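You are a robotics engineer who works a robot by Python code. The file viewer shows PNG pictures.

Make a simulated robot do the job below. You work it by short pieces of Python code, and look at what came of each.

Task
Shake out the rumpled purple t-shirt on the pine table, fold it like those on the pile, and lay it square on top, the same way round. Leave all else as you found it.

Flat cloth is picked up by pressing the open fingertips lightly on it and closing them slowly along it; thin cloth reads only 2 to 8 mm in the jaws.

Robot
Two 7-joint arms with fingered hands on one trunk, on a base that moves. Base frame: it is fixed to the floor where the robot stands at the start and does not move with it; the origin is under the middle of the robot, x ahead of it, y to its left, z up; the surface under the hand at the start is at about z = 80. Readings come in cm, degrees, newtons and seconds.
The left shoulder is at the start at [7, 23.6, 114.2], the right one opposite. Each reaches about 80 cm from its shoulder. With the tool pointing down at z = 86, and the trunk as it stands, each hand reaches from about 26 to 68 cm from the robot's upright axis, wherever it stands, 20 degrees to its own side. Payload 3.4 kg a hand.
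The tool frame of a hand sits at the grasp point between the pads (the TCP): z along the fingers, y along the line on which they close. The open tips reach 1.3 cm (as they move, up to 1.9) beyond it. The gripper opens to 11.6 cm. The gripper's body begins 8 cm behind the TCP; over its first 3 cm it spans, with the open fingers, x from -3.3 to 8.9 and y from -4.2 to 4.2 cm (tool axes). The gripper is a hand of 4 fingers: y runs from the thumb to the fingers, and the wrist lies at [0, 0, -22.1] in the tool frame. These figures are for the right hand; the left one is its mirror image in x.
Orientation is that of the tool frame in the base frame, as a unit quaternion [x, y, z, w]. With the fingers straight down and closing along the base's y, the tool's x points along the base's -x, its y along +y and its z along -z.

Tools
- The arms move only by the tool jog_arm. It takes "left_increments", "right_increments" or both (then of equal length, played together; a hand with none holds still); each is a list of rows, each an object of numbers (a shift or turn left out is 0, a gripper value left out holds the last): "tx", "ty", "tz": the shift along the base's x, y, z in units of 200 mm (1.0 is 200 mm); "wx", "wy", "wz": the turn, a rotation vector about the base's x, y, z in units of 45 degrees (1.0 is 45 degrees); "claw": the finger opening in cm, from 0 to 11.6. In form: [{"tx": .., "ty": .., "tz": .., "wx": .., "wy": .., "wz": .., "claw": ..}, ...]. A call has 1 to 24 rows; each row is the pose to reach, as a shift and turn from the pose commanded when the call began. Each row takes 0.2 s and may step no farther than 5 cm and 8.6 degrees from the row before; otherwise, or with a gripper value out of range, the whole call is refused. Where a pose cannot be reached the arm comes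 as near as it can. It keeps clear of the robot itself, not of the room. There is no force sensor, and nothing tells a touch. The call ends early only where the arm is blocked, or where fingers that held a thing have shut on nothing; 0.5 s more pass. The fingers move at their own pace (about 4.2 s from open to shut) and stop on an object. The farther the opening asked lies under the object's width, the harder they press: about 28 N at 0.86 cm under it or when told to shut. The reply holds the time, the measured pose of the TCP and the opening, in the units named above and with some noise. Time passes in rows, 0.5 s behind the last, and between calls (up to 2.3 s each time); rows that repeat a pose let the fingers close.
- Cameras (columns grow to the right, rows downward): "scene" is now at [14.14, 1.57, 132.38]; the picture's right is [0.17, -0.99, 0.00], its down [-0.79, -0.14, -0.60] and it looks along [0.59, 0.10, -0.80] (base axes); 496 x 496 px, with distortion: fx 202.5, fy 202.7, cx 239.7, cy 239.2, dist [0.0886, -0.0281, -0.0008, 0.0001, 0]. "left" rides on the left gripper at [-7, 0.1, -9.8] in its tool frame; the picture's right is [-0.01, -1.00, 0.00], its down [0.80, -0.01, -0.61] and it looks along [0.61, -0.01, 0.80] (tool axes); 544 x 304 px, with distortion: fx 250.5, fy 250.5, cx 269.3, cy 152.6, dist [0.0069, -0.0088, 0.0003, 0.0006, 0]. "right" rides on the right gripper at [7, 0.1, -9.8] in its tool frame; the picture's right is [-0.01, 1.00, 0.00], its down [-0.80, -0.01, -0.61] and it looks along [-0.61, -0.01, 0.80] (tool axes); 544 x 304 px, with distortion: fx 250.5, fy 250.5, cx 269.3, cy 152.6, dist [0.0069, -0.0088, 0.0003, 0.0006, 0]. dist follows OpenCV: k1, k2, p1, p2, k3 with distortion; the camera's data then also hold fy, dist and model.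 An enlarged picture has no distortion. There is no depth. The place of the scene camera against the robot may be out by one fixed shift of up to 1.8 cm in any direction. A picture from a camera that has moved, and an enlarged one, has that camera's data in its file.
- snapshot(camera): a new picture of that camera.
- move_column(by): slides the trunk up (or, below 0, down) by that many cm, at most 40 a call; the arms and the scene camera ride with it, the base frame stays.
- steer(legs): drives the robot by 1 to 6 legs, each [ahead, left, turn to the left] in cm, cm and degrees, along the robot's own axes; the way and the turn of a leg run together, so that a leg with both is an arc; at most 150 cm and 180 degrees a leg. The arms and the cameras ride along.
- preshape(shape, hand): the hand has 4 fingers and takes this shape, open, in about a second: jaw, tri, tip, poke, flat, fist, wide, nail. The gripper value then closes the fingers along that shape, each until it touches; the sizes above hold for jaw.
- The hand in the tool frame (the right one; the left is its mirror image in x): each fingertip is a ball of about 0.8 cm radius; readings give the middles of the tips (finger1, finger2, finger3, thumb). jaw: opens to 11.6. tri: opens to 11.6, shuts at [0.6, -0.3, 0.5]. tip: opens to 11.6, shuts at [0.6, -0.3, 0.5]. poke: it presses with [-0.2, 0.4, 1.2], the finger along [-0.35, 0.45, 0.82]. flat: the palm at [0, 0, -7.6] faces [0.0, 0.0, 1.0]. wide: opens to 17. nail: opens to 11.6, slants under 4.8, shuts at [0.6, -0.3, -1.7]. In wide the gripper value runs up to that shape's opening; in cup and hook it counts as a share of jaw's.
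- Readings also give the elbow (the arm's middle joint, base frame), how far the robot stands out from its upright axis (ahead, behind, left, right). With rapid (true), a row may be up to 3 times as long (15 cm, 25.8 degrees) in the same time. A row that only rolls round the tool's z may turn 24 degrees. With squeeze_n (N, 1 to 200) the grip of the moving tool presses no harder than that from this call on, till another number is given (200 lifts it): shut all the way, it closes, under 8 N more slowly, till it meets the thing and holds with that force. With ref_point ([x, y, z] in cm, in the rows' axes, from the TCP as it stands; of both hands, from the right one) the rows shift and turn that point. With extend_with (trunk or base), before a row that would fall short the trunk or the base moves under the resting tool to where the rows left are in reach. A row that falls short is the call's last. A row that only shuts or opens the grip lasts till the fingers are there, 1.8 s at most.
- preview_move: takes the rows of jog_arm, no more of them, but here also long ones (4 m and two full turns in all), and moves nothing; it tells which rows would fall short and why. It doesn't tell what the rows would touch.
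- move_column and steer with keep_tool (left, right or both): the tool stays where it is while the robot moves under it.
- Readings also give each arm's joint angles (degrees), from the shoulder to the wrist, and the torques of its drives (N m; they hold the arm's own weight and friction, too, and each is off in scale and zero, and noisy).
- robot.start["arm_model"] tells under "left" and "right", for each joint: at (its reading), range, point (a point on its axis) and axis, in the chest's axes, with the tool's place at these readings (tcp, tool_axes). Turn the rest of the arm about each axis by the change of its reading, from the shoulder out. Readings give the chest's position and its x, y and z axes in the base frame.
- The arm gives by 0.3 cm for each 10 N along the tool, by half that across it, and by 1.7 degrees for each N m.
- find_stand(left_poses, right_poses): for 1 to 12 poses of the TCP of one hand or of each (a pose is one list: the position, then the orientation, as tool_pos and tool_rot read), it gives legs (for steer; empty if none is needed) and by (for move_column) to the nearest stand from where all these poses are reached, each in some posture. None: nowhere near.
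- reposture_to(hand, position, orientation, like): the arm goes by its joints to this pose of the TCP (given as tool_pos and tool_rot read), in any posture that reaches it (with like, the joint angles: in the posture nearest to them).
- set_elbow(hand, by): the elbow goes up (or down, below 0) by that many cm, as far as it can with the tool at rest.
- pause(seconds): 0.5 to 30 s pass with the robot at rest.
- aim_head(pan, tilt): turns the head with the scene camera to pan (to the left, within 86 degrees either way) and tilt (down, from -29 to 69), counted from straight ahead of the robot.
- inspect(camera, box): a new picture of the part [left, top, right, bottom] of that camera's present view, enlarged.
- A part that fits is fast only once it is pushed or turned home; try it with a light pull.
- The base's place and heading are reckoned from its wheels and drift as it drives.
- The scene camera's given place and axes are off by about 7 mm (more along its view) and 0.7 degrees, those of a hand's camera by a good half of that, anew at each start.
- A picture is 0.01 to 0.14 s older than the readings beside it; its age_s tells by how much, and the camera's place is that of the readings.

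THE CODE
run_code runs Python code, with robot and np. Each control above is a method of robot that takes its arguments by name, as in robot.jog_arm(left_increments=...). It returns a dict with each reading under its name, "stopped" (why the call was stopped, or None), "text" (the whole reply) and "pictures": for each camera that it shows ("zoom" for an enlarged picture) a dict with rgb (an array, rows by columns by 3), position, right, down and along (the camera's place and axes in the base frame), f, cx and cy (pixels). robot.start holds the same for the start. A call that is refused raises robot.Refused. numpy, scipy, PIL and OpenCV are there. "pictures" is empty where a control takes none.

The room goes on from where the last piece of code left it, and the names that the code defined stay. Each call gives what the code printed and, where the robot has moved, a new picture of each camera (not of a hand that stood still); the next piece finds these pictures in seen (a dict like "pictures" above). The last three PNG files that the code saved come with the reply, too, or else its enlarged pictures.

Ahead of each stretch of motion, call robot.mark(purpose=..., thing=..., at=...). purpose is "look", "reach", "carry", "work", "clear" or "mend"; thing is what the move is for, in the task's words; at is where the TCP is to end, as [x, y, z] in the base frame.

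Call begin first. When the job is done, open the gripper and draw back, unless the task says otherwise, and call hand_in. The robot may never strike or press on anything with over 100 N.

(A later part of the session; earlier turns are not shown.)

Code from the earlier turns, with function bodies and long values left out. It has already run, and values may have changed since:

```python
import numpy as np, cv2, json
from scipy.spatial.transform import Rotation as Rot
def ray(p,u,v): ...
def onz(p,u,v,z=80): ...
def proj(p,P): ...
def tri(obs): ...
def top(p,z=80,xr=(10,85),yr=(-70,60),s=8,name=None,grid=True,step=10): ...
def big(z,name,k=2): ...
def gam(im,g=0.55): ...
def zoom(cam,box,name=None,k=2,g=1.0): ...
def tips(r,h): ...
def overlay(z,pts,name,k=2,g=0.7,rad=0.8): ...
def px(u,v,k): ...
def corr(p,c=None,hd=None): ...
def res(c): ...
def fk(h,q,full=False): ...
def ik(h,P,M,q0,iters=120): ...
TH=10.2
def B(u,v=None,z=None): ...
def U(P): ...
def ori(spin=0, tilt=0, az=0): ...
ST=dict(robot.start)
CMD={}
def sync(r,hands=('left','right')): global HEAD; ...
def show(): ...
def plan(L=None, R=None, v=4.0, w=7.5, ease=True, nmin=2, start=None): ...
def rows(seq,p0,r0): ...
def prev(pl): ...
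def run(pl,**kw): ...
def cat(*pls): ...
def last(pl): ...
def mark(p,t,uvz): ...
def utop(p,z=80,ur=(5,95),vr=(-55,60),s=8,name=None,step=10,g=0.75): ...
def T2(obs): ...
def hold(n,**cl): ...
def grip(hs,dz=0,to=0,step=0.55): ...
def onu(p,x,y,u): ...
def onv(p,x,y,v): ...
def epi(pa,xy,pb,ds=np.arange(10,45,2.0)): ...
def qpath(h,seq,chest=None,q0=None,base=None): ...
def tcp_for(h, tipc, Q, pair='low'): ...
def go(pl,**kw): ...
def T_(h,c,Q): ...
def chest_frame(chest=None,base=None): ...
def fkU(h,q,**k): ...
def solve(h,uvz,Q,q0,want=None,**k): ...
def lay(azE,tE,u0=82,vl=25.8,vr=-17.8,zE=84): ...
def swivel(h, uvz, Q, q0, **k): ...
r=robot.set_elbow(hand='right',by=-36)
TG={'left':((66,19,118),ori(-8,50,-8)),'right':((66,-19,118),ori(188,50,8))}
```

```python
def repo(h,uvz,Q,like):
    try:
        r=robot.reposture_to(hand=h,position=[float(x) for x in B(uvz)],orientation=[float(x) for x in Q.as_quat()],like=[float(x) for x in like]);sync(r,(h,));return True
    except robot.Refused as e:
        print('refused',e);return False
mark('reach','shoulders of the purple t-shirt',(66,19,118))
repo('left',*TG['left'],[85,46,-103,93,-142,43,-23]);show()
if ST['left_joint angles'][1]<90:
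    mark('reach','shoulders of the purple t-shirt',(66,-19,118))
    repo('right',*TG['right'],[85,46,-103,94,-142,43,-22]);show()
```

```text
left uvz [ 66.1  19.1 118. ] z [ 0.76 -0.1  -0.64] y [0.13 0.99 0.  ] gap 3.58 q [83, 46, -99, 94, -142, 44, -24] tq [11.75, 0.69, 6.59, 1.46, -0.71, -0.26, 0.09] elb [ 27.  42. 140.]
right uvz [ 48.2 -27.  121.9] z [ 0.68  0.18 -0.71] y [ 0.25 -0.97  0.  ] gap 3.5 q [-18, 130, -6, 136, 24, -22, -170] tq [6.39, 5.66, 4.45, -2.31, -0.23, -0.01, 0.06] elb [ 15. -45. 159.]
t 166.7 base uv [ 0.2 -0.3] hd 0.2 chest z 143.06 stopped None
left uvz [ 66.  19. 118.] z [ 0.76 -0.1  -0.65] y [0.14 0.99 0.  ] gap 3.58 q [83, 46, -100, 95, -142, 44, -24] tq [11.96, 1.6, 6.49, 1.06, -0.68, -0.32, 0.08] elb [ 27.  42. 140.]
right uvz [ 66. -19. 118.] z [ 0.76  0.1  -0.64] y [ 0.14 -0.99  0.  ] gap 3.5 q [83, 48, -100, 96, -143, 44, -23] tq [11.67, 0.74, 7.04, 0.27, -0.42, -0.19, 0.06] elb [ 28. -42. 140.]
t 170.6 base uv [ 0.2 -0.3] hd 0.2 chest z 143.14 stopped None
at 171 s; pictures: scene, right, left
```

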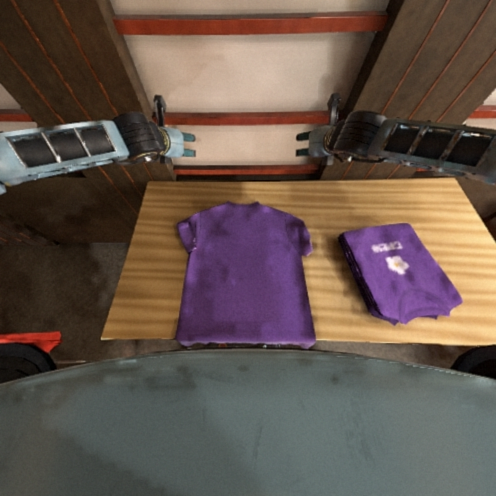

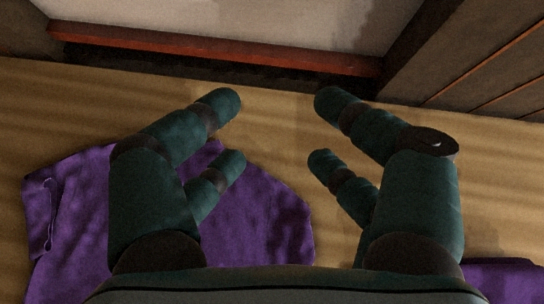

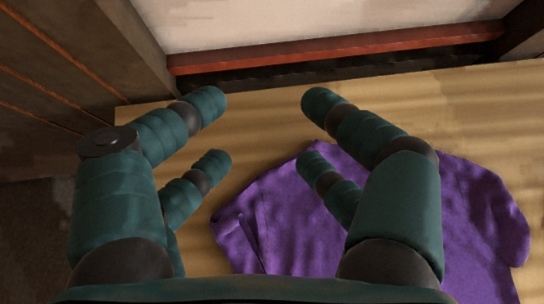

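```python
Zr0=zoom('right',[230,150,340,280],'c.png',2,0.5)
mark('reach','shoulders of the purple t-shirt',(66,19,90))
r=robot.move_column(by=-28);sync(r);show()
ZR=corr(zoom('scene',[270,170,370,270],'b.png',2,0.55))
```

```text
left uvz [66.  19.1 90. ] z [ 0.76 -0.1  -0.64] y [0.14 0.99 0.  ] gap 3.58 q [83, 46, -99, 94, -142, 44, -24] tq [11.55, 0.68, 6.27, 0.82, -0.68, -0.36, 0.07] elb [ 27.  42. 112.]
right uvz [ 65.9 -19.   90. ] z [ 0.76  0.11 -0.64] y [ 0.14 -0.99  0.  ] gap 3.5 q [83, 48, -99, 96, -143, 44, -24] tq [11.69, 0.61, 7.12, 0.01, -0.45, -0.17, 0.1] elb [ 28. -42. 112.]
t 174.7 base uv [ 0.2 -0.3] hd 0.2 chest z 115.15 stopped None
at 175 s; pictures: scene, right, left, c.png, b.png
```

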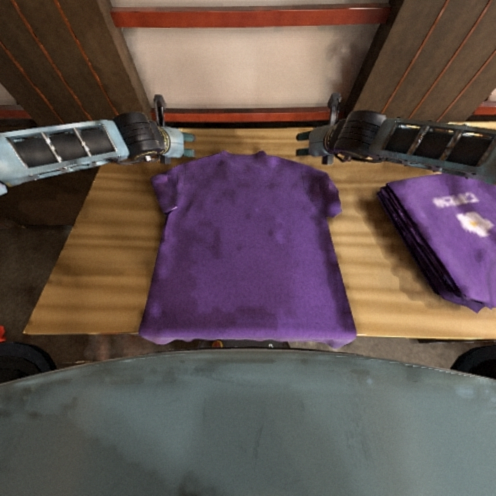

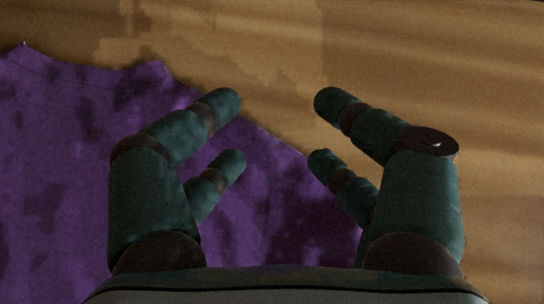

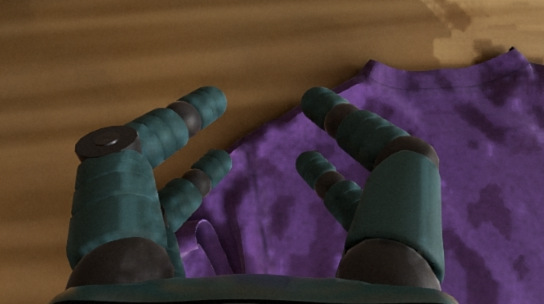

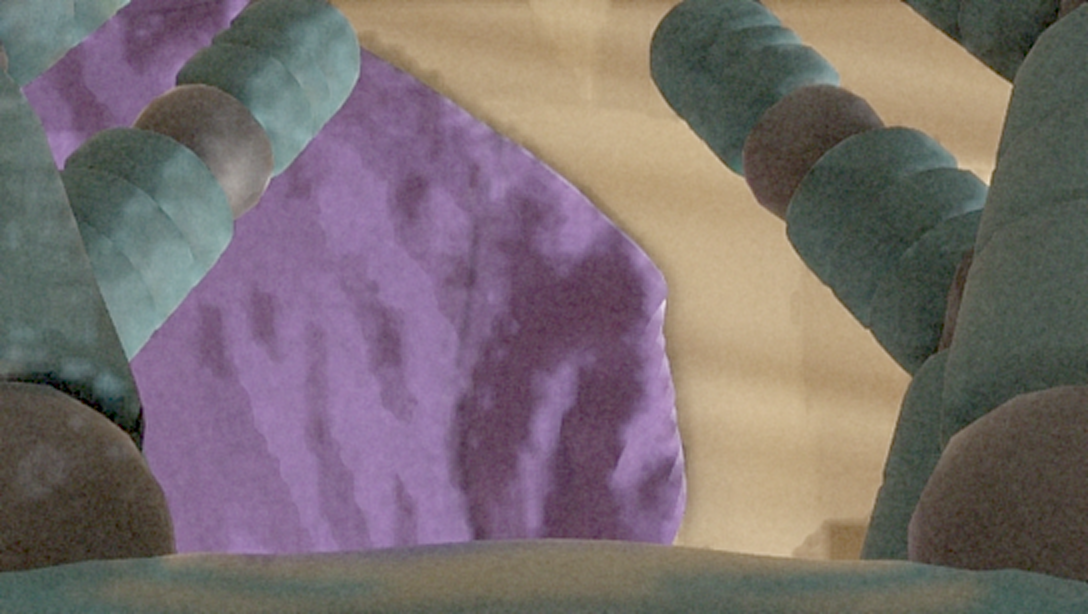

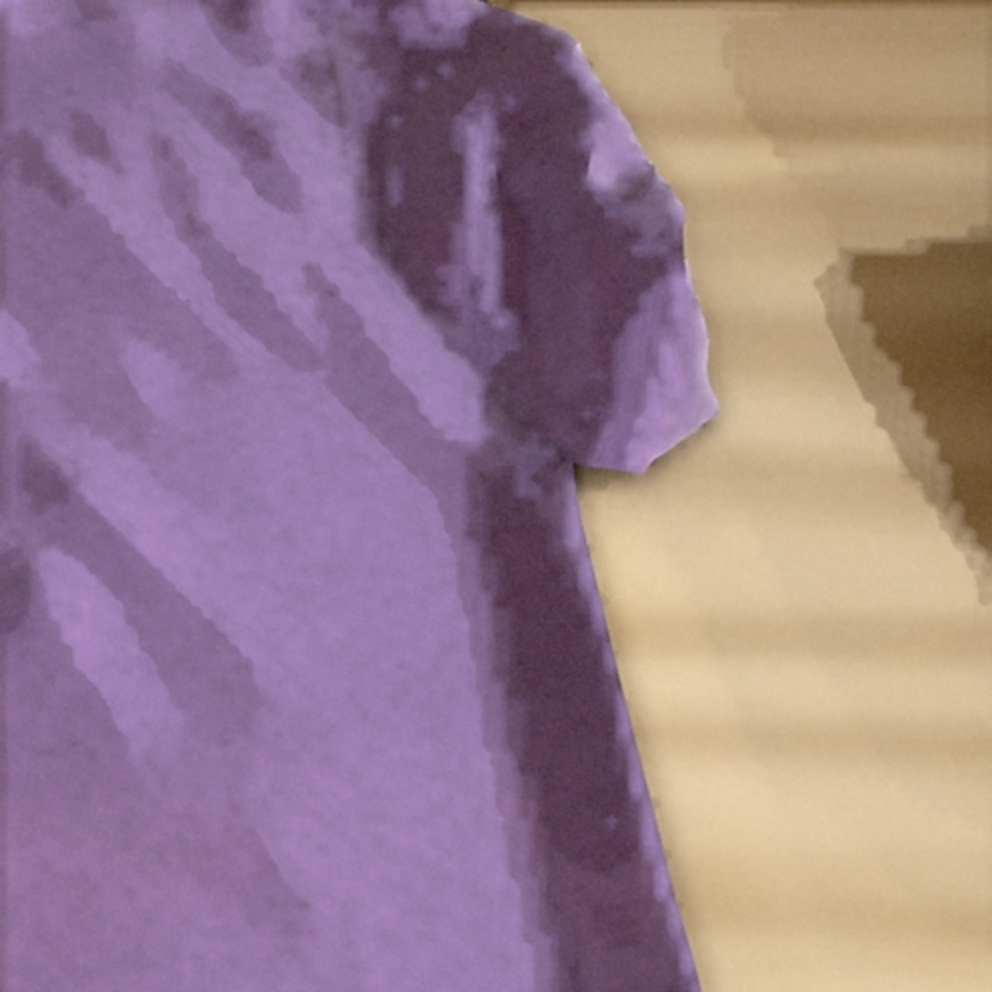

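```python
Ql,Qr=TG['left'][1],TG['right'][1]
def TT(h,c,Q,cl,pair='low'): return (tcp_for(h,c,Q,pair),Q,cl)
mark('reach','shoulders of the purple t-shirt',(67,17,83))
ok=go(plan(L=[TT('left',(66,17,84),Ql,3.5),TT('left',(66,17,81.15),Ql,3.5)],R=[TT('right',(66,-17,84),Qr,3.5),TT('right',(66,-17,81.15),Qr,3.5)],v=1.6));show()
print(U(tips(ST,'left')).round(2),U(tips(ST,'right')).round(2))
mark('work','smooth the purple t-shirt onto the table',(75,17,83))
ok=go(plan(L=[TT('left',(74.5,17.3,81.15),Ql,3.5)],R=[TT('right',(74.5,-17.3,81.15),Qr,3.5)],v=1.3));show()
Zs=corr(zoom('scene',[110,110,380,370],None))
utop(Zs,z=80.3,ur=(5,95),vr=(-45,50),s=10,name='b.png',g=0.6)
```

```text
left uvz [66.9 16.9 82.8] z [ 0.76 -0.11 -0.65] y [0.14 0.99 0.  ] gap 3.58 q [74, 38, -99, 84, -152, 40, -18] tq [11.97, 0.82, 5.92, 1.08, -0.65, -0.21, 0.09] elb [ 29.  39. 108.]
right uvz [ 66.9 -16.9  82.8] z [ 0.76  0.1  -0.64] y [ 0.14 -0.99  0.  ] gap 3.5 q [74, 39, -99, 85, -153, 40, -17] tq [12.46, -0.03, 6.34, 0.27, -0.29, -0.16, 0.05] elb [ 29. -39. 108.]
t 176.8 base uv [ 0.2 -0.3] hd 0.2 chest z 115.15 stopped None
[[68.88 19.09 83.91]
 [66.45 19.52 80.92]
 [65.63 14.4  81.17]
 [68.08 14.19 84.05]] [[ 68.91 -19.26  83.9 ]
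 [ 66.47 -19.57  81.03]
 [ 65.71 -14.57  80.99]
 [ 68.16 -14.11  83.89]]
left uvz [75.5 17.2 82.9] z [ 0.76 -0.11 -0.64] y [ 0.14  0.99 -0.  ] gap 3.53 q [77, 22, -102, 51, -129, 26, -39] tq [14.13, 0.35, 4.65, 0.04, -0.44, -0.49, 0.08] elb [ 32.  31. 108.]
right uvz [ 75.4 -17.1  82.8] z [ 0.76  0.11 -0.64] y [ 0.14 -0.99  0.  ] gap 3.5 q [77, 23, -103, 52, -131, 27, -36] tq [14.32, -0.02, 5.23, -0.69, -0.3, -0.31, 0.09] elb [ 33. -31. 108.]
t 179.1 base uv [ 0.2 -0.3] hd 0.2 chest z 115.07 stopped None
at 180 s; pictures: scene, right, left, b.png
```

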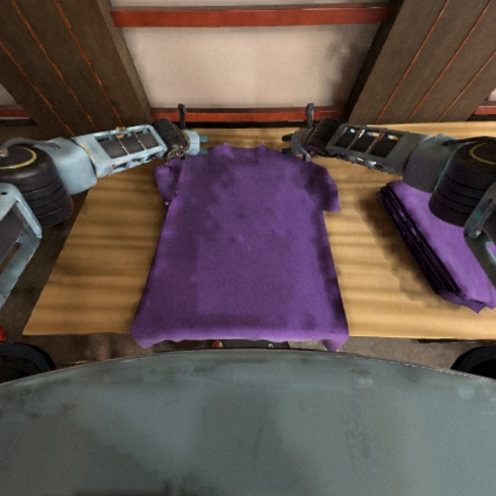

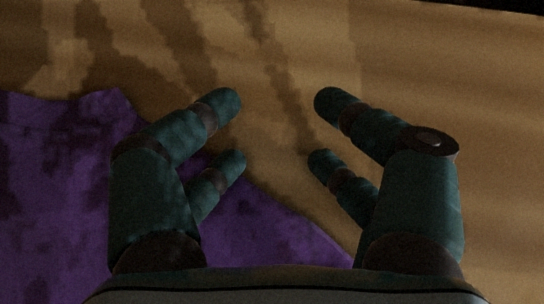

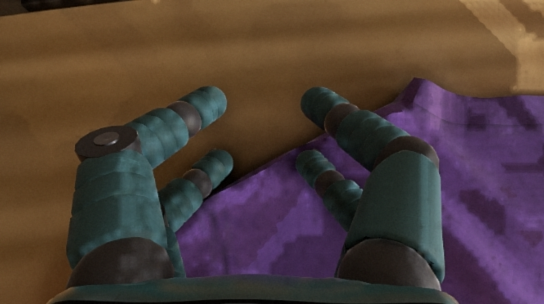

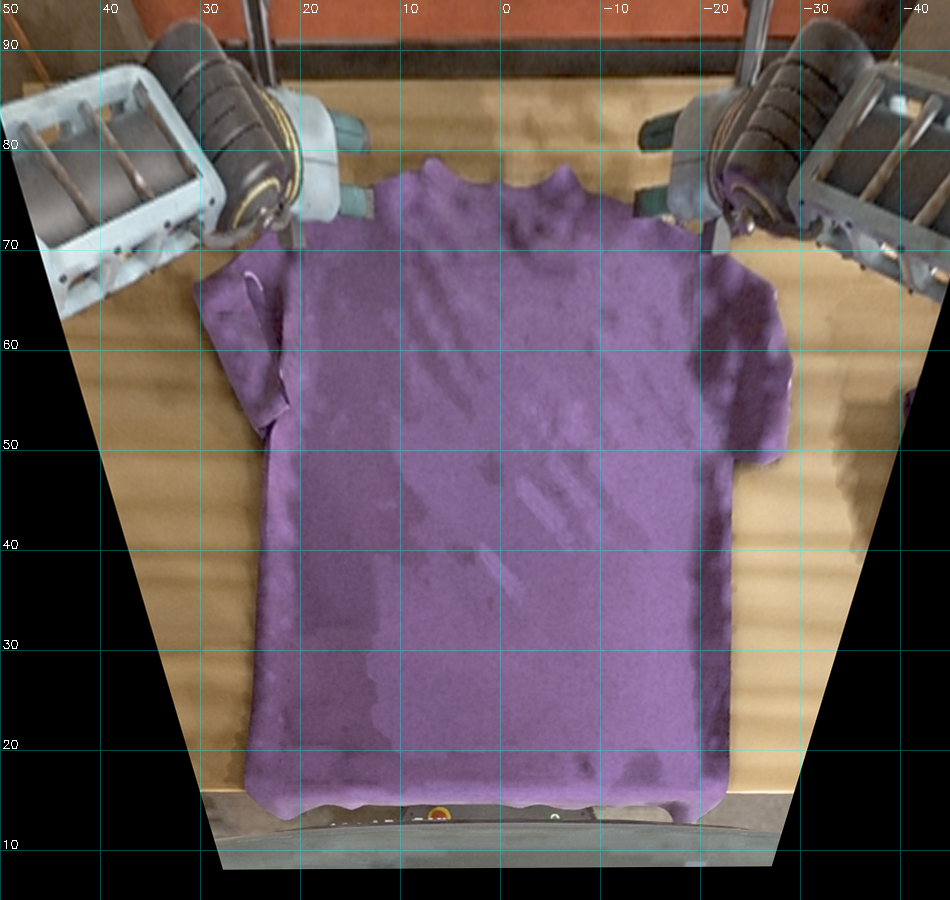

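```python
mark('mend','smooth the purple t-shirt onto the table',(70,16,82.3))
ok=go(plan(L=[TT('left',(73,17,83.8),Ql,3.5),TT('left',(69.5,16.3,83.3),Ql,3.5),TT('left',(69,16.3,80.55),Ql,3.5)],R=[TT('right',(73,-17,83.8),Qr,3.5),TT('right',(68.8,-16,83.3),Qr,3.5),TT('right',(68.3,-16,80.55),Qr,3.5)],v=1.8));show()
print(U(tips(ST,'left')).round(2),U(tips(ST,'right')).round(2))
Zr=zoom('right',[150,60,400,260],'a.png',2,0.45)
```

```text
left uvz [69.8 16.2 82.7] z [ 0.76 -0.11 -0.64] y [ 0.14  0.99 -0.  ] gap 3.58 q [75, 32, -100, 73, -148, 35, -21] tq [7.18, 0.53, 1.34, 1.38, 0.76, 0.25, 0.1] elb [ 30.  36. 108.]
right uvz [ 69.1 -15.8  82.7] z [ 0.76  0.11 -0.64] y [ 0.14 -0.99 -0.  ] gap 3.5 q [75, 34, -100, 76, -150, 37, -19] tq [7.65, -0.23, 2.09, -0.02, 0.75, 0.38, -0.04] elb [ 30. -36. 108.]
t 181.7 base uv [ 0.2 -0.3] hd 0.2 chest z 115.11 stopped None
[[71.81 18.4  83.77]
 [69.29 18.93 80.96]
 [68.6  13.79 80.89]
 [71.02 13.5  83.91]] [[ 71.14 -18.21  83.78]
 [ 68.71 -18.52  80.89]
 [ 67.9  -13.49  80.92]
 [ 70.38 -13.06  83.77]]
at 182 s; pictures: scene, right, left, a.png
```

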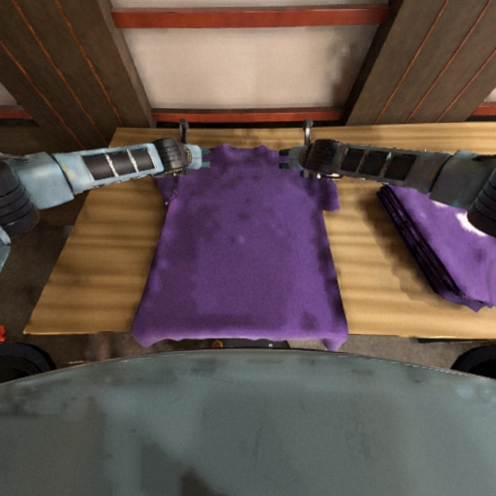

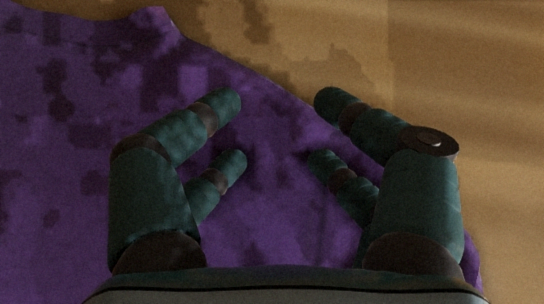

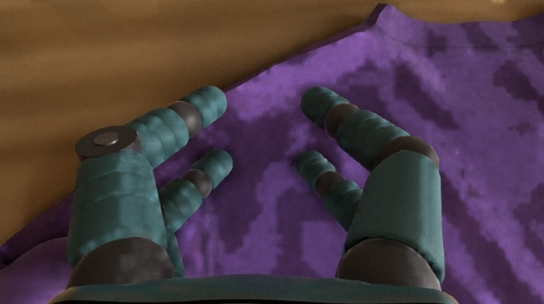

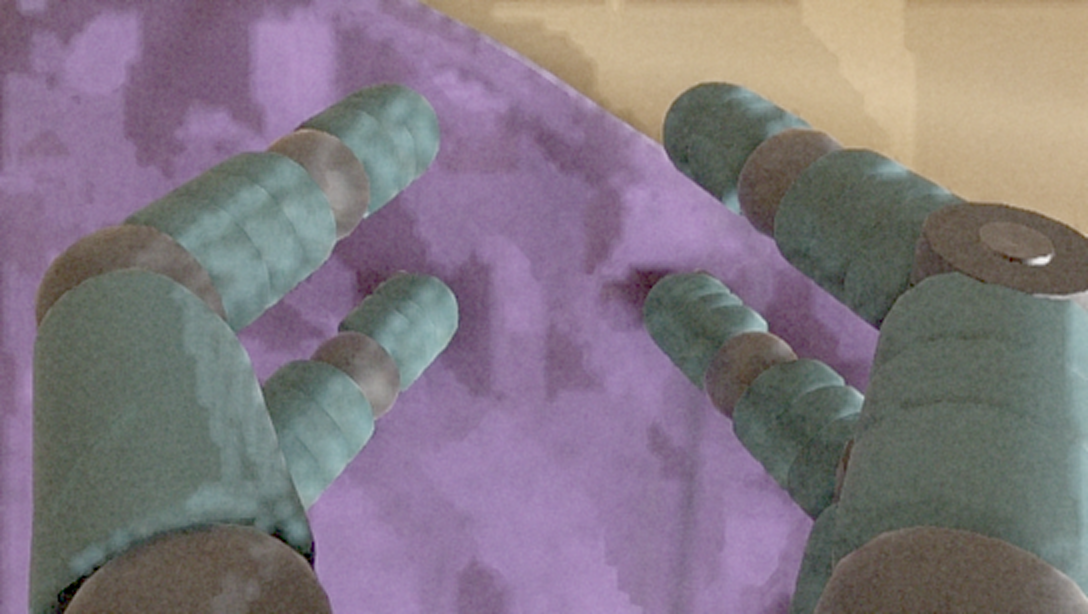

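```python
mark('work','smooth the purple t-shirt onto the table',(75,16,82.5))
ok=go(plan(L=[TT('left',(74.3,16.2,80.7),Ql,3.5)],R=[TT('right',(74.3,-16.2,80.7),Qr,3.5)],v=1.2));show()
Zs=corr(zoom('scene',[110,110,380,370],None))
utop(Zs,z=80.3,ur=(5,95),vr=(-45,50),s=10,name='b.png',g=0.6)
```

```text
left uvz [75.1 16.1 82.7] z [ 0.76 -0.11 -0.64] y [ 0.14  0.99 -0.  ] gap 3.5 q [76, 20, -103, 51, -131, 26, -36] tq [11.13, 0.74, 2.85, -0.28, -0.31, -0.03, 0.14] elb [ 33.  31. 108.]
right uvz [ 75.1 -16.   82.7] z [ 0.76  0.11 -0.64] y [ 0.14 -0.99 -0.  ] gap 3.42 q [76, 22, -102, 52, -132, 27, -35] tq [10.92, 0.11, 3.48, -1.36, -0.19, 0.15, 0.06] elb [ 33. -31. 108.]
t 183.9 base uv [ 0.2 -0.3] hd 0.2 chest z 115.09 stopped None
at 185 s; pictures: scene, right, left, b.png
```

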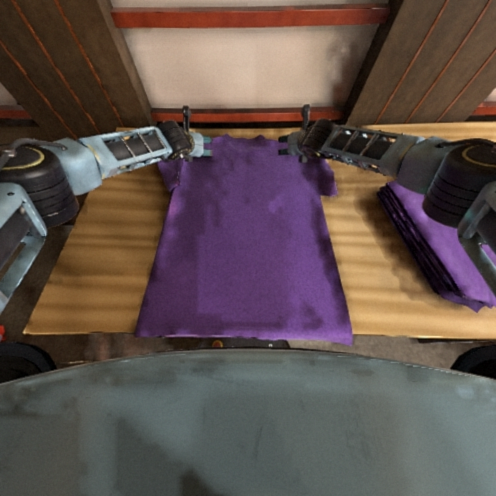

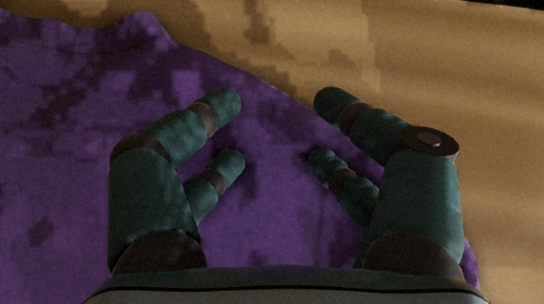

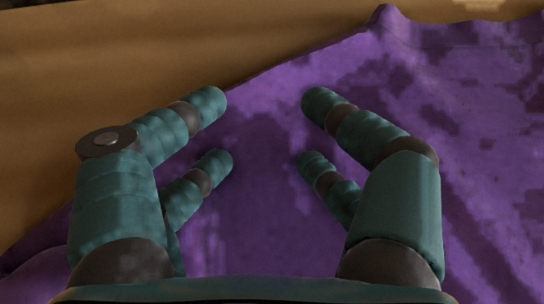

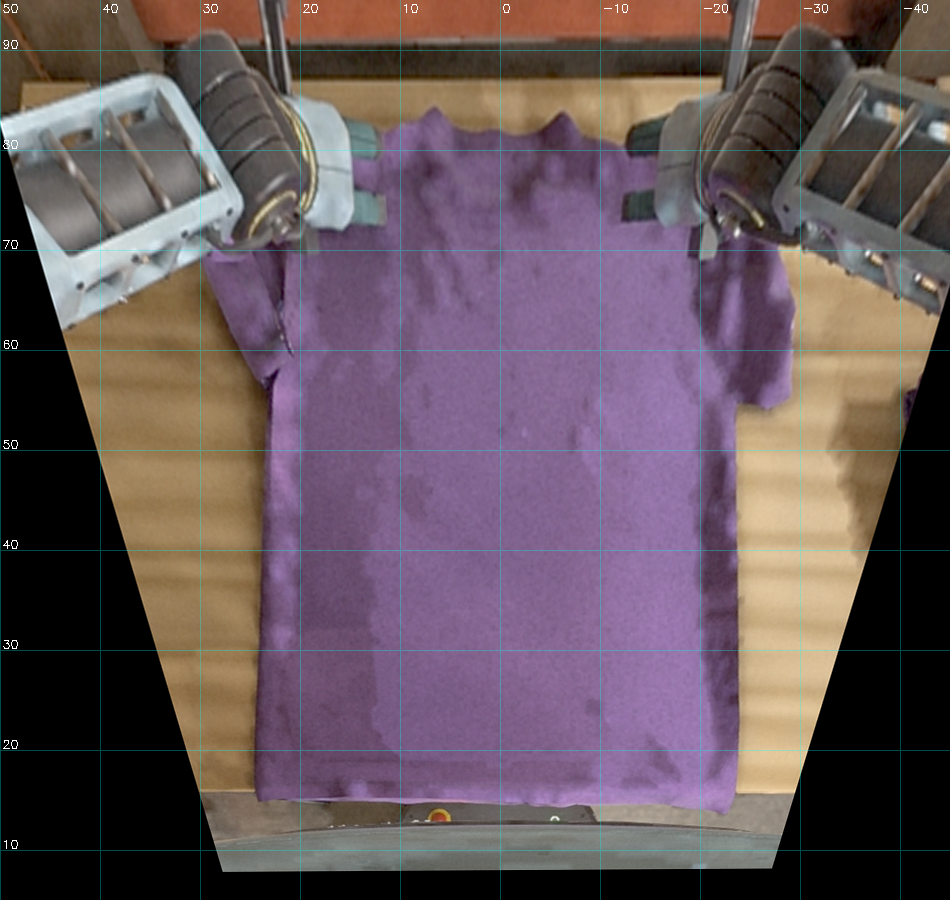

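```python
def pose(uvz,Q): return [float(x) for x in B(uvz)]+[float(x) for x in Q.as_quat()]
def fs(L,R):
    r=robot.find_stand(left_poses=[pose(*a) for a in L],right_poses=[pose(*a) for a in R]);print({k:v for k,v in r.items() if k in('legs','by','text')})
fs([((19,23.3,81.5),ori(0)),((19,14,91),ori(0)),((19,6.3,82.5),ori(0))],[((71,25.5,83),ori(210,45,30)),((69,12,100),ori(200,40,20)),((67.3,-5.5,84),ori(190,30,10))])
fs([((71,25.5,83),ori(0,45,0)),((69,12,100),ori(-10,45,-10)),((67.3,-5.5,84),ori(-20,45,-20))],[((19,23.3,81.5),ori(180)),((19,14,91),ori(180)),((19,6.3,82.5),ori(180))])
def hyp(h,uvz,Q,vb,psi,ub=0.2):
    # same pose relative to the robot, as if it stood at (ub,vb,psi)
    b=ST['robot x, y, heading'];b0=U([b[0],b[1],0]);Rr=Rot.from_euler('z',b[2]-TH-psi,degrees=True)
    return b0+Rr.apply(np.array(uvz)-[ub,vb,0]),Rr*Q
def test(h,wps,vb,psi):
    seq=[]
    for uvz,Q in wps:
        p,q=hyp(h,uvz,Q,vb,psi);seq.append((p,q,3.5))
    pl=plan(**{('L' if h=='left' else 'R'):seq},v=8,w=15)
    N=len(pl[h]);idx=sorted(set(np.linspace(0,N-1,min(N,24)).round().astype(int)))
    r=robot.preview_move(**{h+'_increments':rows([pl[h][i] for i in idx],*CMD[h][:2])})
    print(h,vb,psi,len(idx),r['text'].split('\n')[0][:330])
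for vb,psi in((-4,35),(-4,25),(-8,30),(-10,40)):
    test('left',[((40,30,95),ori(0,15,0)),((19,23.3,81.5),ori(0)),((19,14,91),ori(0)),((19,6.3,82.5),ori(0))],vb,psi)
    test('right',[((71,25.5,83),ori(210,50,30)),((69,12,100),ori(200,45,20)),((67.3,-5.5,84),ori(190,30,10))],vb,psi)
```

```text
{'text': 'legs: [[7.5, -7.5, 0.0], [0.0, 0.0, 60.0]]\nby: 0.0', 'legs': [[7.5, -7.5, 0.0], [0.0, 0.0, 60.0]], 'by': 0.0}
{'text': 'legs: [[52.5, 45.0, 0.0], [0.0, 0.0, -90.0]]\nby: 10.0', 'legs': [[52.5, 45.0, 0.0], [0.0, 0.0, -90.0]], 'by': 10.0}
left -4 35 12 every row is in reach
right -4 35 10 every row is in reach
left -4 25 12 left hand would fall short: row 9 (row 9: joint 4 at its end (1 is at the shoulder); short by 2.1 cm and 0.0 degrees; another posture of the arm reaches the last pose; with extend_with the robot looks for a place from which the rows are in reach)
right -4 25 11 right hand would fall short: row 3 (row 3: the arm is stretched; short by 2.2 cm and 1.0 degrees; another posture of the arm reaches the last pose; with extend_with the robot looks for a place from which the rows are in reach)
left -8 30 12 every row is in reach
right -8 30 10 right hand would fall short: row 2, 3 (row 2: the arm is stretched; short by 1.8 cm and 1.0 degrees; another posture of the arm reaches the last pose; with extend_with the robot looks for a place from which the rows are in reach)
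left -10 40 12 every row is in reach
right -10 40 10 every row is in reach
at 185 s; pictures: scene
```

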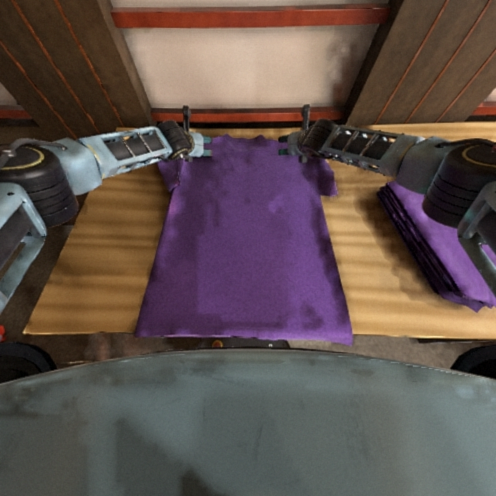

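```python
def H(h,uvz,Q,cl,vb,psi,ub=0.2):
    p,q=hyp(h,uvz,Q,vb,psi,ub);return (p,q,cl)
vb,psi=-5,37
mark('reach','left side of the purple t-shirt',(19,24,92))
pl=plan(L=[((73,17,87),None,3.5),((52,15,94),ori(-18,25,-18),4),H('left',(20,24,91),ori(0),4,vb,psi)],
        R=[((73,-17,87),None,3.5),((72,-16,91),None,4),H('right',(69,24,93),ori(210,45,30),4,vb,psi)],v=4.2)
ok=go(pl);show()
if ok:
    r=robot.steer(legs=[[0,-4.7,0],[0,0,36.8]]);sync(r)
    r=robot.aim_head(pan=-22,tilt=60);sync(r,());show()
    Zs=corr(zoom('scene',[100,100,380,380],None))
    utop(Zs,z=80.3,ur=(5,95),vr=(-45,50),s=10,name='b.png',g=0.6)
    Zr=zoom('right',[150,60,400,280],'a.png',2,0.45)
```

```text
left uvz [33.3 11.2 91. ] z [-0. -0. -1.] y [ 0.6  0.8 -0. ] gap 3.92 q [101, 44, -104, 132, -88, 80, -41] tq [8.76, -0.13, 5.2, 0.25, -0.18, -0.02, 0.05] elb [ 28.  41. 118.]
right uvz [ 72.6 -18.2  92.9] z [ 0.7  -0.08 -0.71] y [-0.12 -0.99 -0.  ] gap 3.98 q [89, 29, -100, 70, -128, 54, -25] tq [14.49, -0.73, 6.26, -1.01, -0.45, -0.17, 0.06] elb [ 32. -34. 114.]
t 188.4 base uv [ 0.2 -0.3] hd 0.2 chest z 115.06 stopped None
left uvz [20.7 23.7 91. ] z [-0.   -0.01 -1.  ] y [ 0.02  1.   -0.01] gap 3.92 q [101, 44, -104, 131, -88, 80, -41] tq [9.16, 0.3, 5.12, 0.49, -0.22, -0.08, 0.08] elb [ -1.  45. 118.]
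right uvz [69.7 22.7 92.9] z [ 0.62  0.34 -0.71] y [ 0.48 -0.88 -0.  ] gap 3.98 q [89, 29, -100, 70, -128, 54, -25] tq [14.25, -0.41, 6.21, -0.77, -0.44, -0.21, 0.08] elb [ 46. -14. 114.]
t 192.4 base uv [ 0.1 -4.7] hd 35.6 chest z 115.06 stopped None
at 192 s; pictures: scene, right, left, b.png, a.png
```

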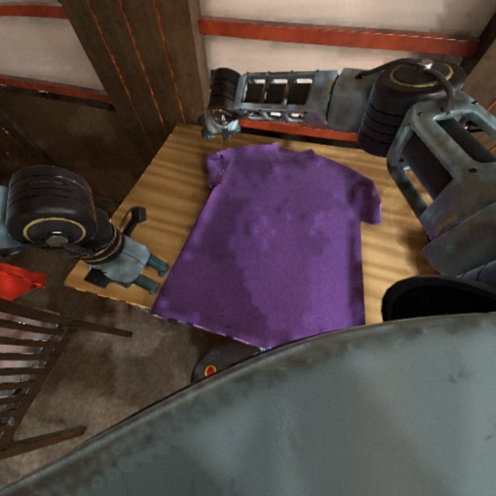

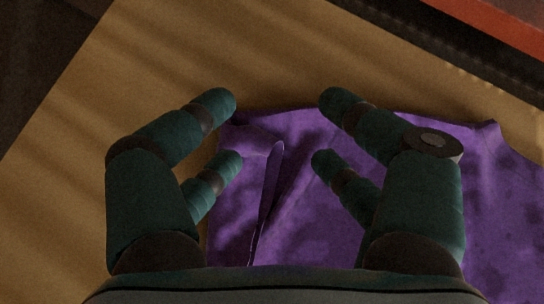

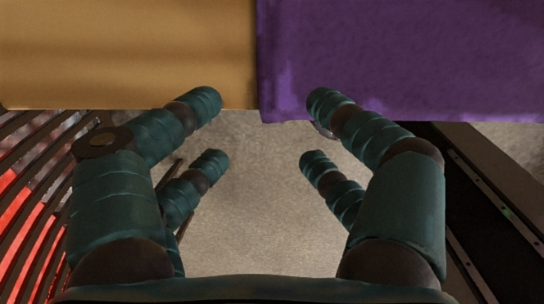

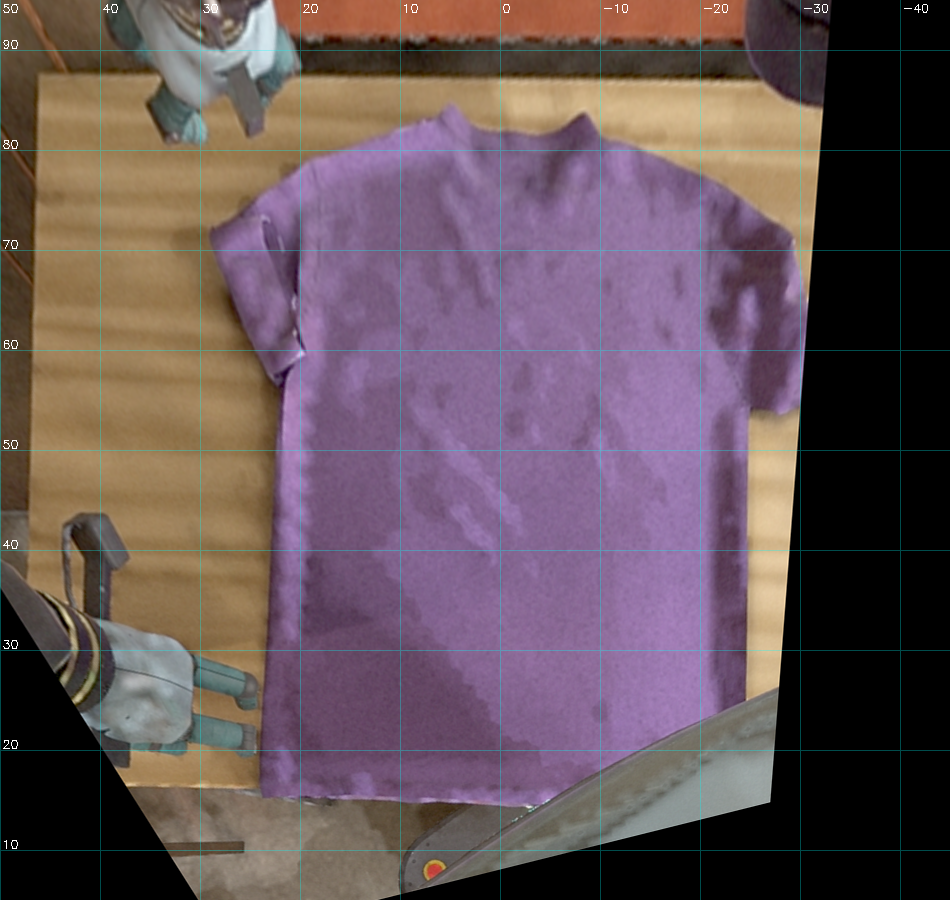

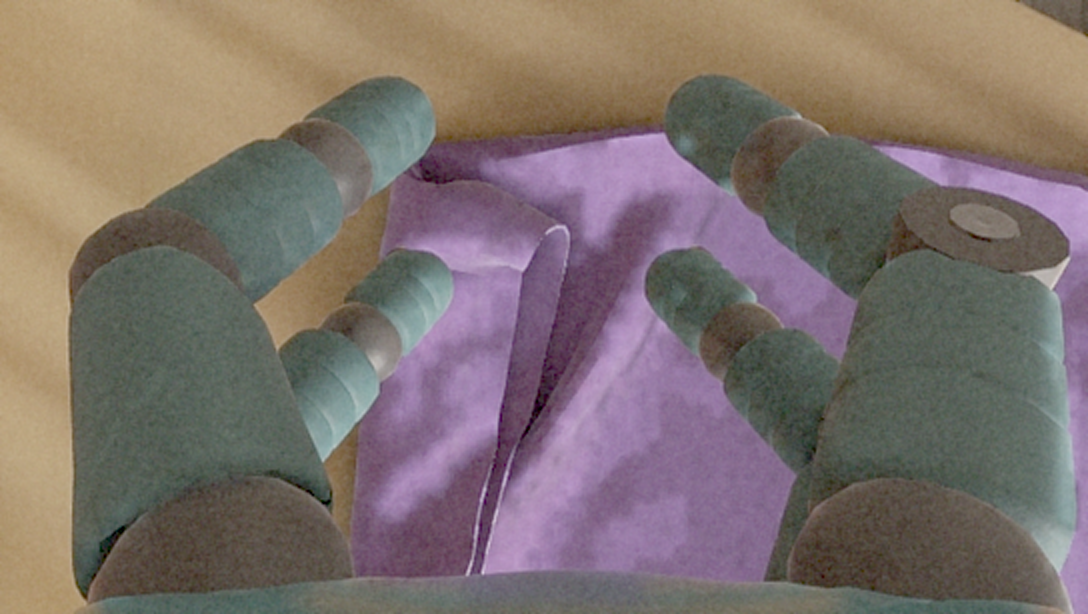

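```python
ZL=corr(zoom('scene',[185,130,255,200],'a.png',2,0.55))
Zl=zoom('left',[150,0,400,160])
utop(Zl,z=80.5,ur=(10,30),vr=(12,32),s=35,name='b.png',step=2,g=0.55)
```

```text
at 192 s; pictures: a.png, b.png
```

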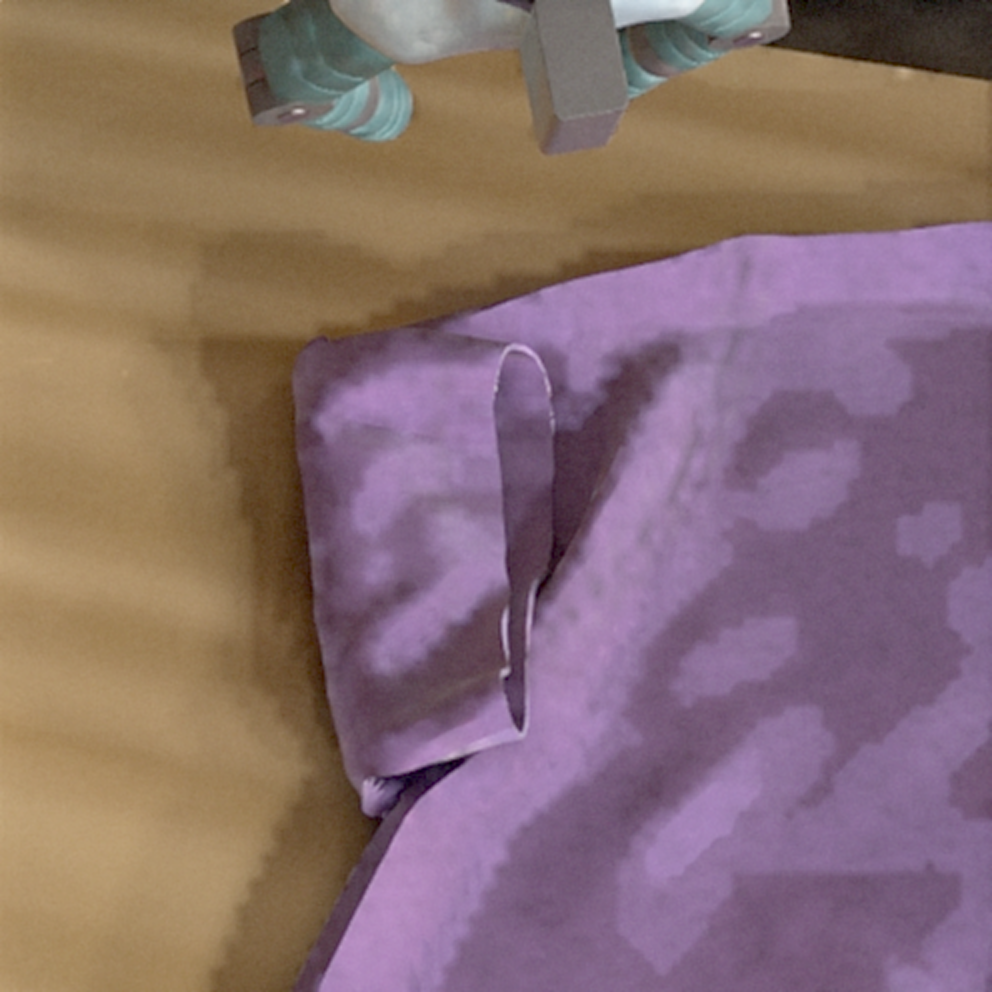

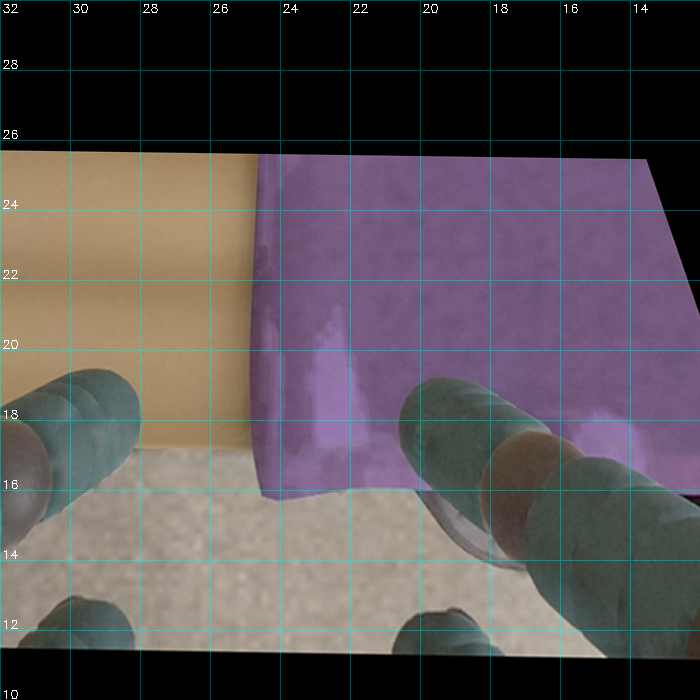

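```python
print('loop top',T2([(ZL,*px(518,345,2)),(Zr,*px(556,226,2))]))
print('loop upper',T2([(ZL,*px(494,400,2)),(Zr,*px(523,268,2))]))
print('vertex',T2([(ZL,*px(325,338,2)),(Zr,*px(412,172,2))]))
print('cross',T2([(ZL,*px(538,583,2)),(Zr,*px(525,432,2))]))
for z in(80.5,81.5,82.5,83.5):print(z,U(onz(Zr,*px(556,226,2),z)).round(1),U(onz(ZL,*px(518,345,2),z)).round(1),U(onz(ZL,*px(522,733,2),z)).round(1),U(onz(ZL,*px(375,815,2),z)).round(1),U(onz(ZL,*px(745,237,2),z)).round(1))
```

```text
loop top (array([72.2 , 23.1 , 81.18]), [0.08, 0.08])
loop upper (array([70.46, 23.35, 80.78]), [0.0, 0.0])
vertex (array([71.57, 28.33, 80.92]), [0.05, 0.05])
cross (array([65.49, 20.7 , 79.68]), [0.1, 0.1])
80.5 [72.3 23.1 80.5] [73.  23.5 80.5] [59.6 19.4 80.5] [56.3 22.  80.5] [78.7 18.8 80.5]
81.5 [72.2 23.  81.5] [71.8 23.  81.5] [58.7 19.1 81.5] [55.4 21.6 81.5] [77.4 18.4 81.5]
82.5 [72.  22.9 82.5] [70.6 22.6 82.5] [57.7 18.7 82.5] [54.5 21.2 82.5] [76.  18.1 82.5]
83.5 [71.8 22.9 83.5] [69.4 22.1 83.5] [56.8 18.3 83.5] [53.6 20.8 83.5] [74.7 17.7 83.5]
at 192 s; pictures: none, as the robot has not moved
```

```python
QL=ori(-1);QR=ori(200,45,20)
mark('reach','left side of the purple t-shirt',(20.4,24,81.2))
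ok=go(plan(L=[((20.4,24.1,84),QL,3.0),((20.4,24.1,81.25),QL,3.0)],R=[TT('right',(69.4,23.2,85),QR,3.2),TT('right',(69.4,23.2,82.1),QR,3.2)],v=2));show()
print(U(tips(ST,'left')).round(2),U(tips(ST,'right')).round(2))
Zr=zoom('right',[150,60,400,280],'a.png',2,0.45);Zl=zoom('left',[150,40,400,260],'b.png',2,0.5)
```

```text
left uvz [20.3 24.  81.5] z [ 0. -0. -1.] y [ 0.02  1.   -0.  ] gap 3.0 q [90, 42, -113, 127, -105, 72, -39] tq [7.43, 0.8, 2.58, 1.4, -0.41, -0.13, 0.08] elb [  0.  45. 114.]
right uvz [70.4 23.6 83.8] z [ 0.67  0.25 -0.7 ] y [ 0.34 -0.94 -0.  ] gap 3.11 q [79, 17, -102, 52, -136, 50, -13] tq [14.91, -0.71, 4.95, -1.09, -0.38, -0.08, 0.04] elb [ 44.  -9. 109.]
t 195.0 base uv [ 0.1 -4.7] hd 35.6 chest z 115.07 stopped None
[[22.29 26.33 81.1 ]
 [18.4  26.31 80.99]
 [18.42 21.8  81.09]
 [22.24 21.73 80.97]] [[72.76 21.86 84.77]
 [70.32 21.   82.08]
 [68.63 25.49 82.12]
 [71.07 26.4  84.84]]
at 195 s; pictures: scene, right, left, a.png, b.png
```

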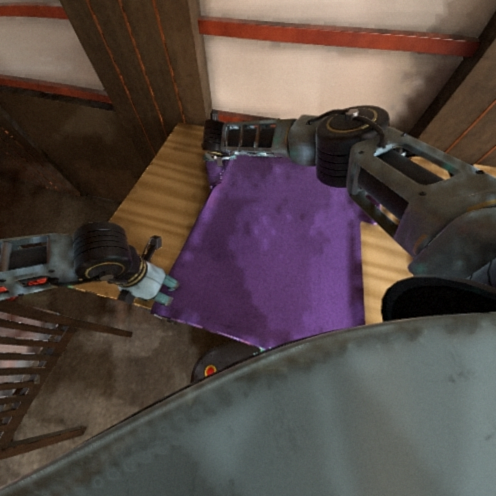

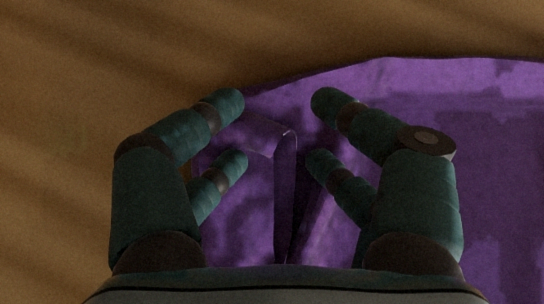

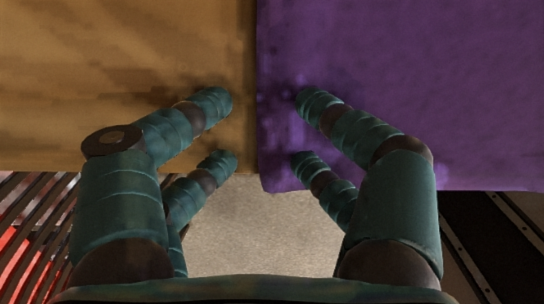

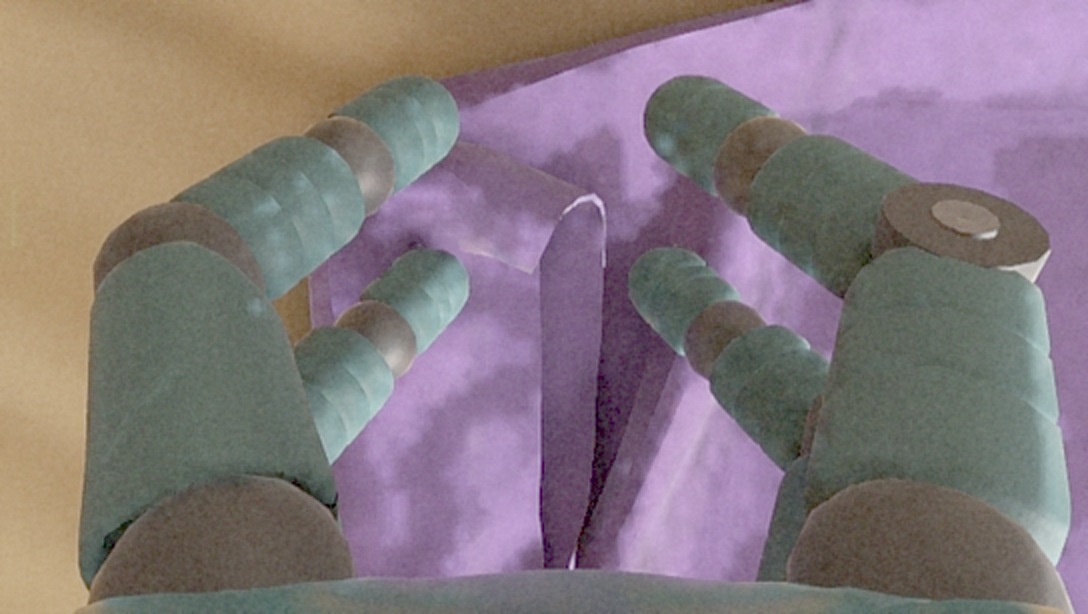

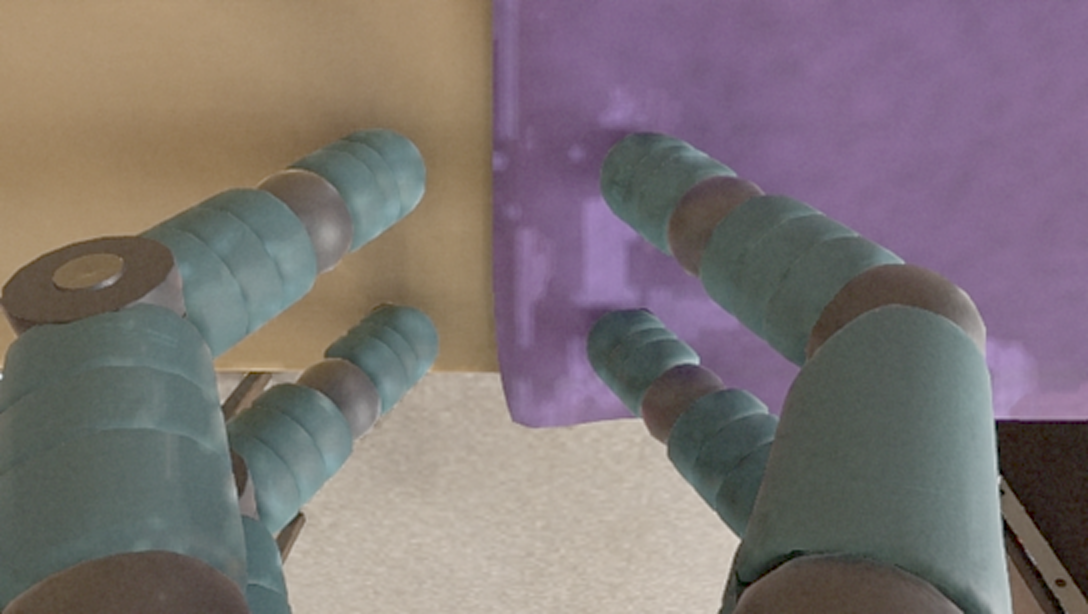

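```python
def close(sh,steps=5,extra=3):
    pl={}
    for h,d in sh.items():
        p,q,c=CMD[h];s=[]
        for i in range(1,steps+1):
            f=i/steps;s.append((p+B(d)*f,q,max(0,c*(1-f))))
        pl[h]=s+[(s[-1][0],q,0)]*extra
    return run(pl)
close({'left':(0,-1.1,0.05),'right':(0,0,-0.1)});show();print(ST['left_fingertips'],ST['right_fingertips'])
mark('work','fold the left side of the purple t-shirt',(20.3,22,84.5))
go(plan(L=[((20.3,22.2,84.5),None,0)],R=[TT('right',(69.2,20.5,86),QR,0)],v=1.5));show();print(ST['left_fingertips'],ST['right_fingertips'])
Zr=zoom('right',[150,60,400,280],'a.png',2,0.45);Zl=zoom('left',[150,40,400,260],'b.png',2,0.5)
```

```text
left uvz [20.4 23.  81.3] z [ 0.  0. -1.] y [0.02 1.   0.  ] gap 1.37 q [89, 40, -113, 128, -106, 72, -37] tq [9.59, 0.04, 5.1, 2.21, -0.15, -0.03, 0.09] elb [  1.  44. 114.]
right uvz [70.4 23.6 83.8] z [ 0.66  0.24 -0.71] y [ 0.34 -0.94 -0.  ] gap 0.0 q [79, 16, -102, 52, -136, 50, -14] tq [14.71, -0.41, 4.85, -0.8, -0.47, -0.08, 0.06] elb [ 44.  -9. 109.]
t 197.7 base uv [ 0.1 -4.7] hd 35.6 chest z 115.06 stopped None
[[-1.92, 0.19, -0.02], [1.92, 0.51, -0.09], [1.92, -0.48, -0.07], [-1.94, -0.67, 0.03]] [[1.85, 0.71, 0.57], [-1.92, 0.42, 0.54], [-1.88, -0.54, 0.52], [1.87, -0.32, 0.48]]
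STOP stopped in row 6 (left hand): the held thing left the tool; the commanded pose is now the measured one s allow a turn about the tool's z of: [130.0, -210.0]
right joints allow a turn about the tool's z of: [200.0, -170.0]
trunk travel left (down, up): [-65.7, 28.3]
robot x, y, heading: [0.91, -4.61, 45.8]
stands out: [75.0, 26.0, 46.0, 40.0]
chest position: [1.12, -4.46, 115.03]
chest axes: [[0.6942, 0.7198, -0.0029], [-0.7198, 0.6942, 0.0002], [0.0021, 0.002, 1.0]]
head pan, tilt: [-21.9, 59.9]
stopped in row 6 (left hand): the held thing left the tool; the commanded pose is now the measured one
left uvz [20.3 22.2 84.2] z [ 0.  0. -1.] y [0.02 1.   0.  ] gap 0.0 q [93, 40, -111, 130, -101, 74, -35] tq [9.55, 0.11, 5.11, 1.33, -0.15, -0.01, 0.04] elb [  1.  44. 115.]
right uvz [70.2 21.2 87.3] z [ 0.67  0.24 -0.7 ] y [ 0.34 -0.94 -0.  ] gap 0.0 q [83, 25, -102, 66, -136, 55, -12] tq [14.57, 0.25, 6.23, -0.67, -0.43, -0.02, 0.02] elb [ 46. -12. 111.]
t 199.8 base uv [ 0.1 -4.7] hd 35.6 chest z 115.03 stopped stopped in row 6 (left hand): the held thing left the tool; the commanded pose is now the measured one
[[-1.84, 0.54, 0.6], [1.93, 0.67, 0.52], [1.88, -0.75, 0.49], [-1.9, -0.64, 0.46]] [[1.85, 0.71, 0.57], [-1.89, 0.68, 0.49], [-1.9, -0.63, 0.52], [1.96, -0.57, 0.57]]
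at 200 s; pictures: scene, right, left, a.png, b.png
```

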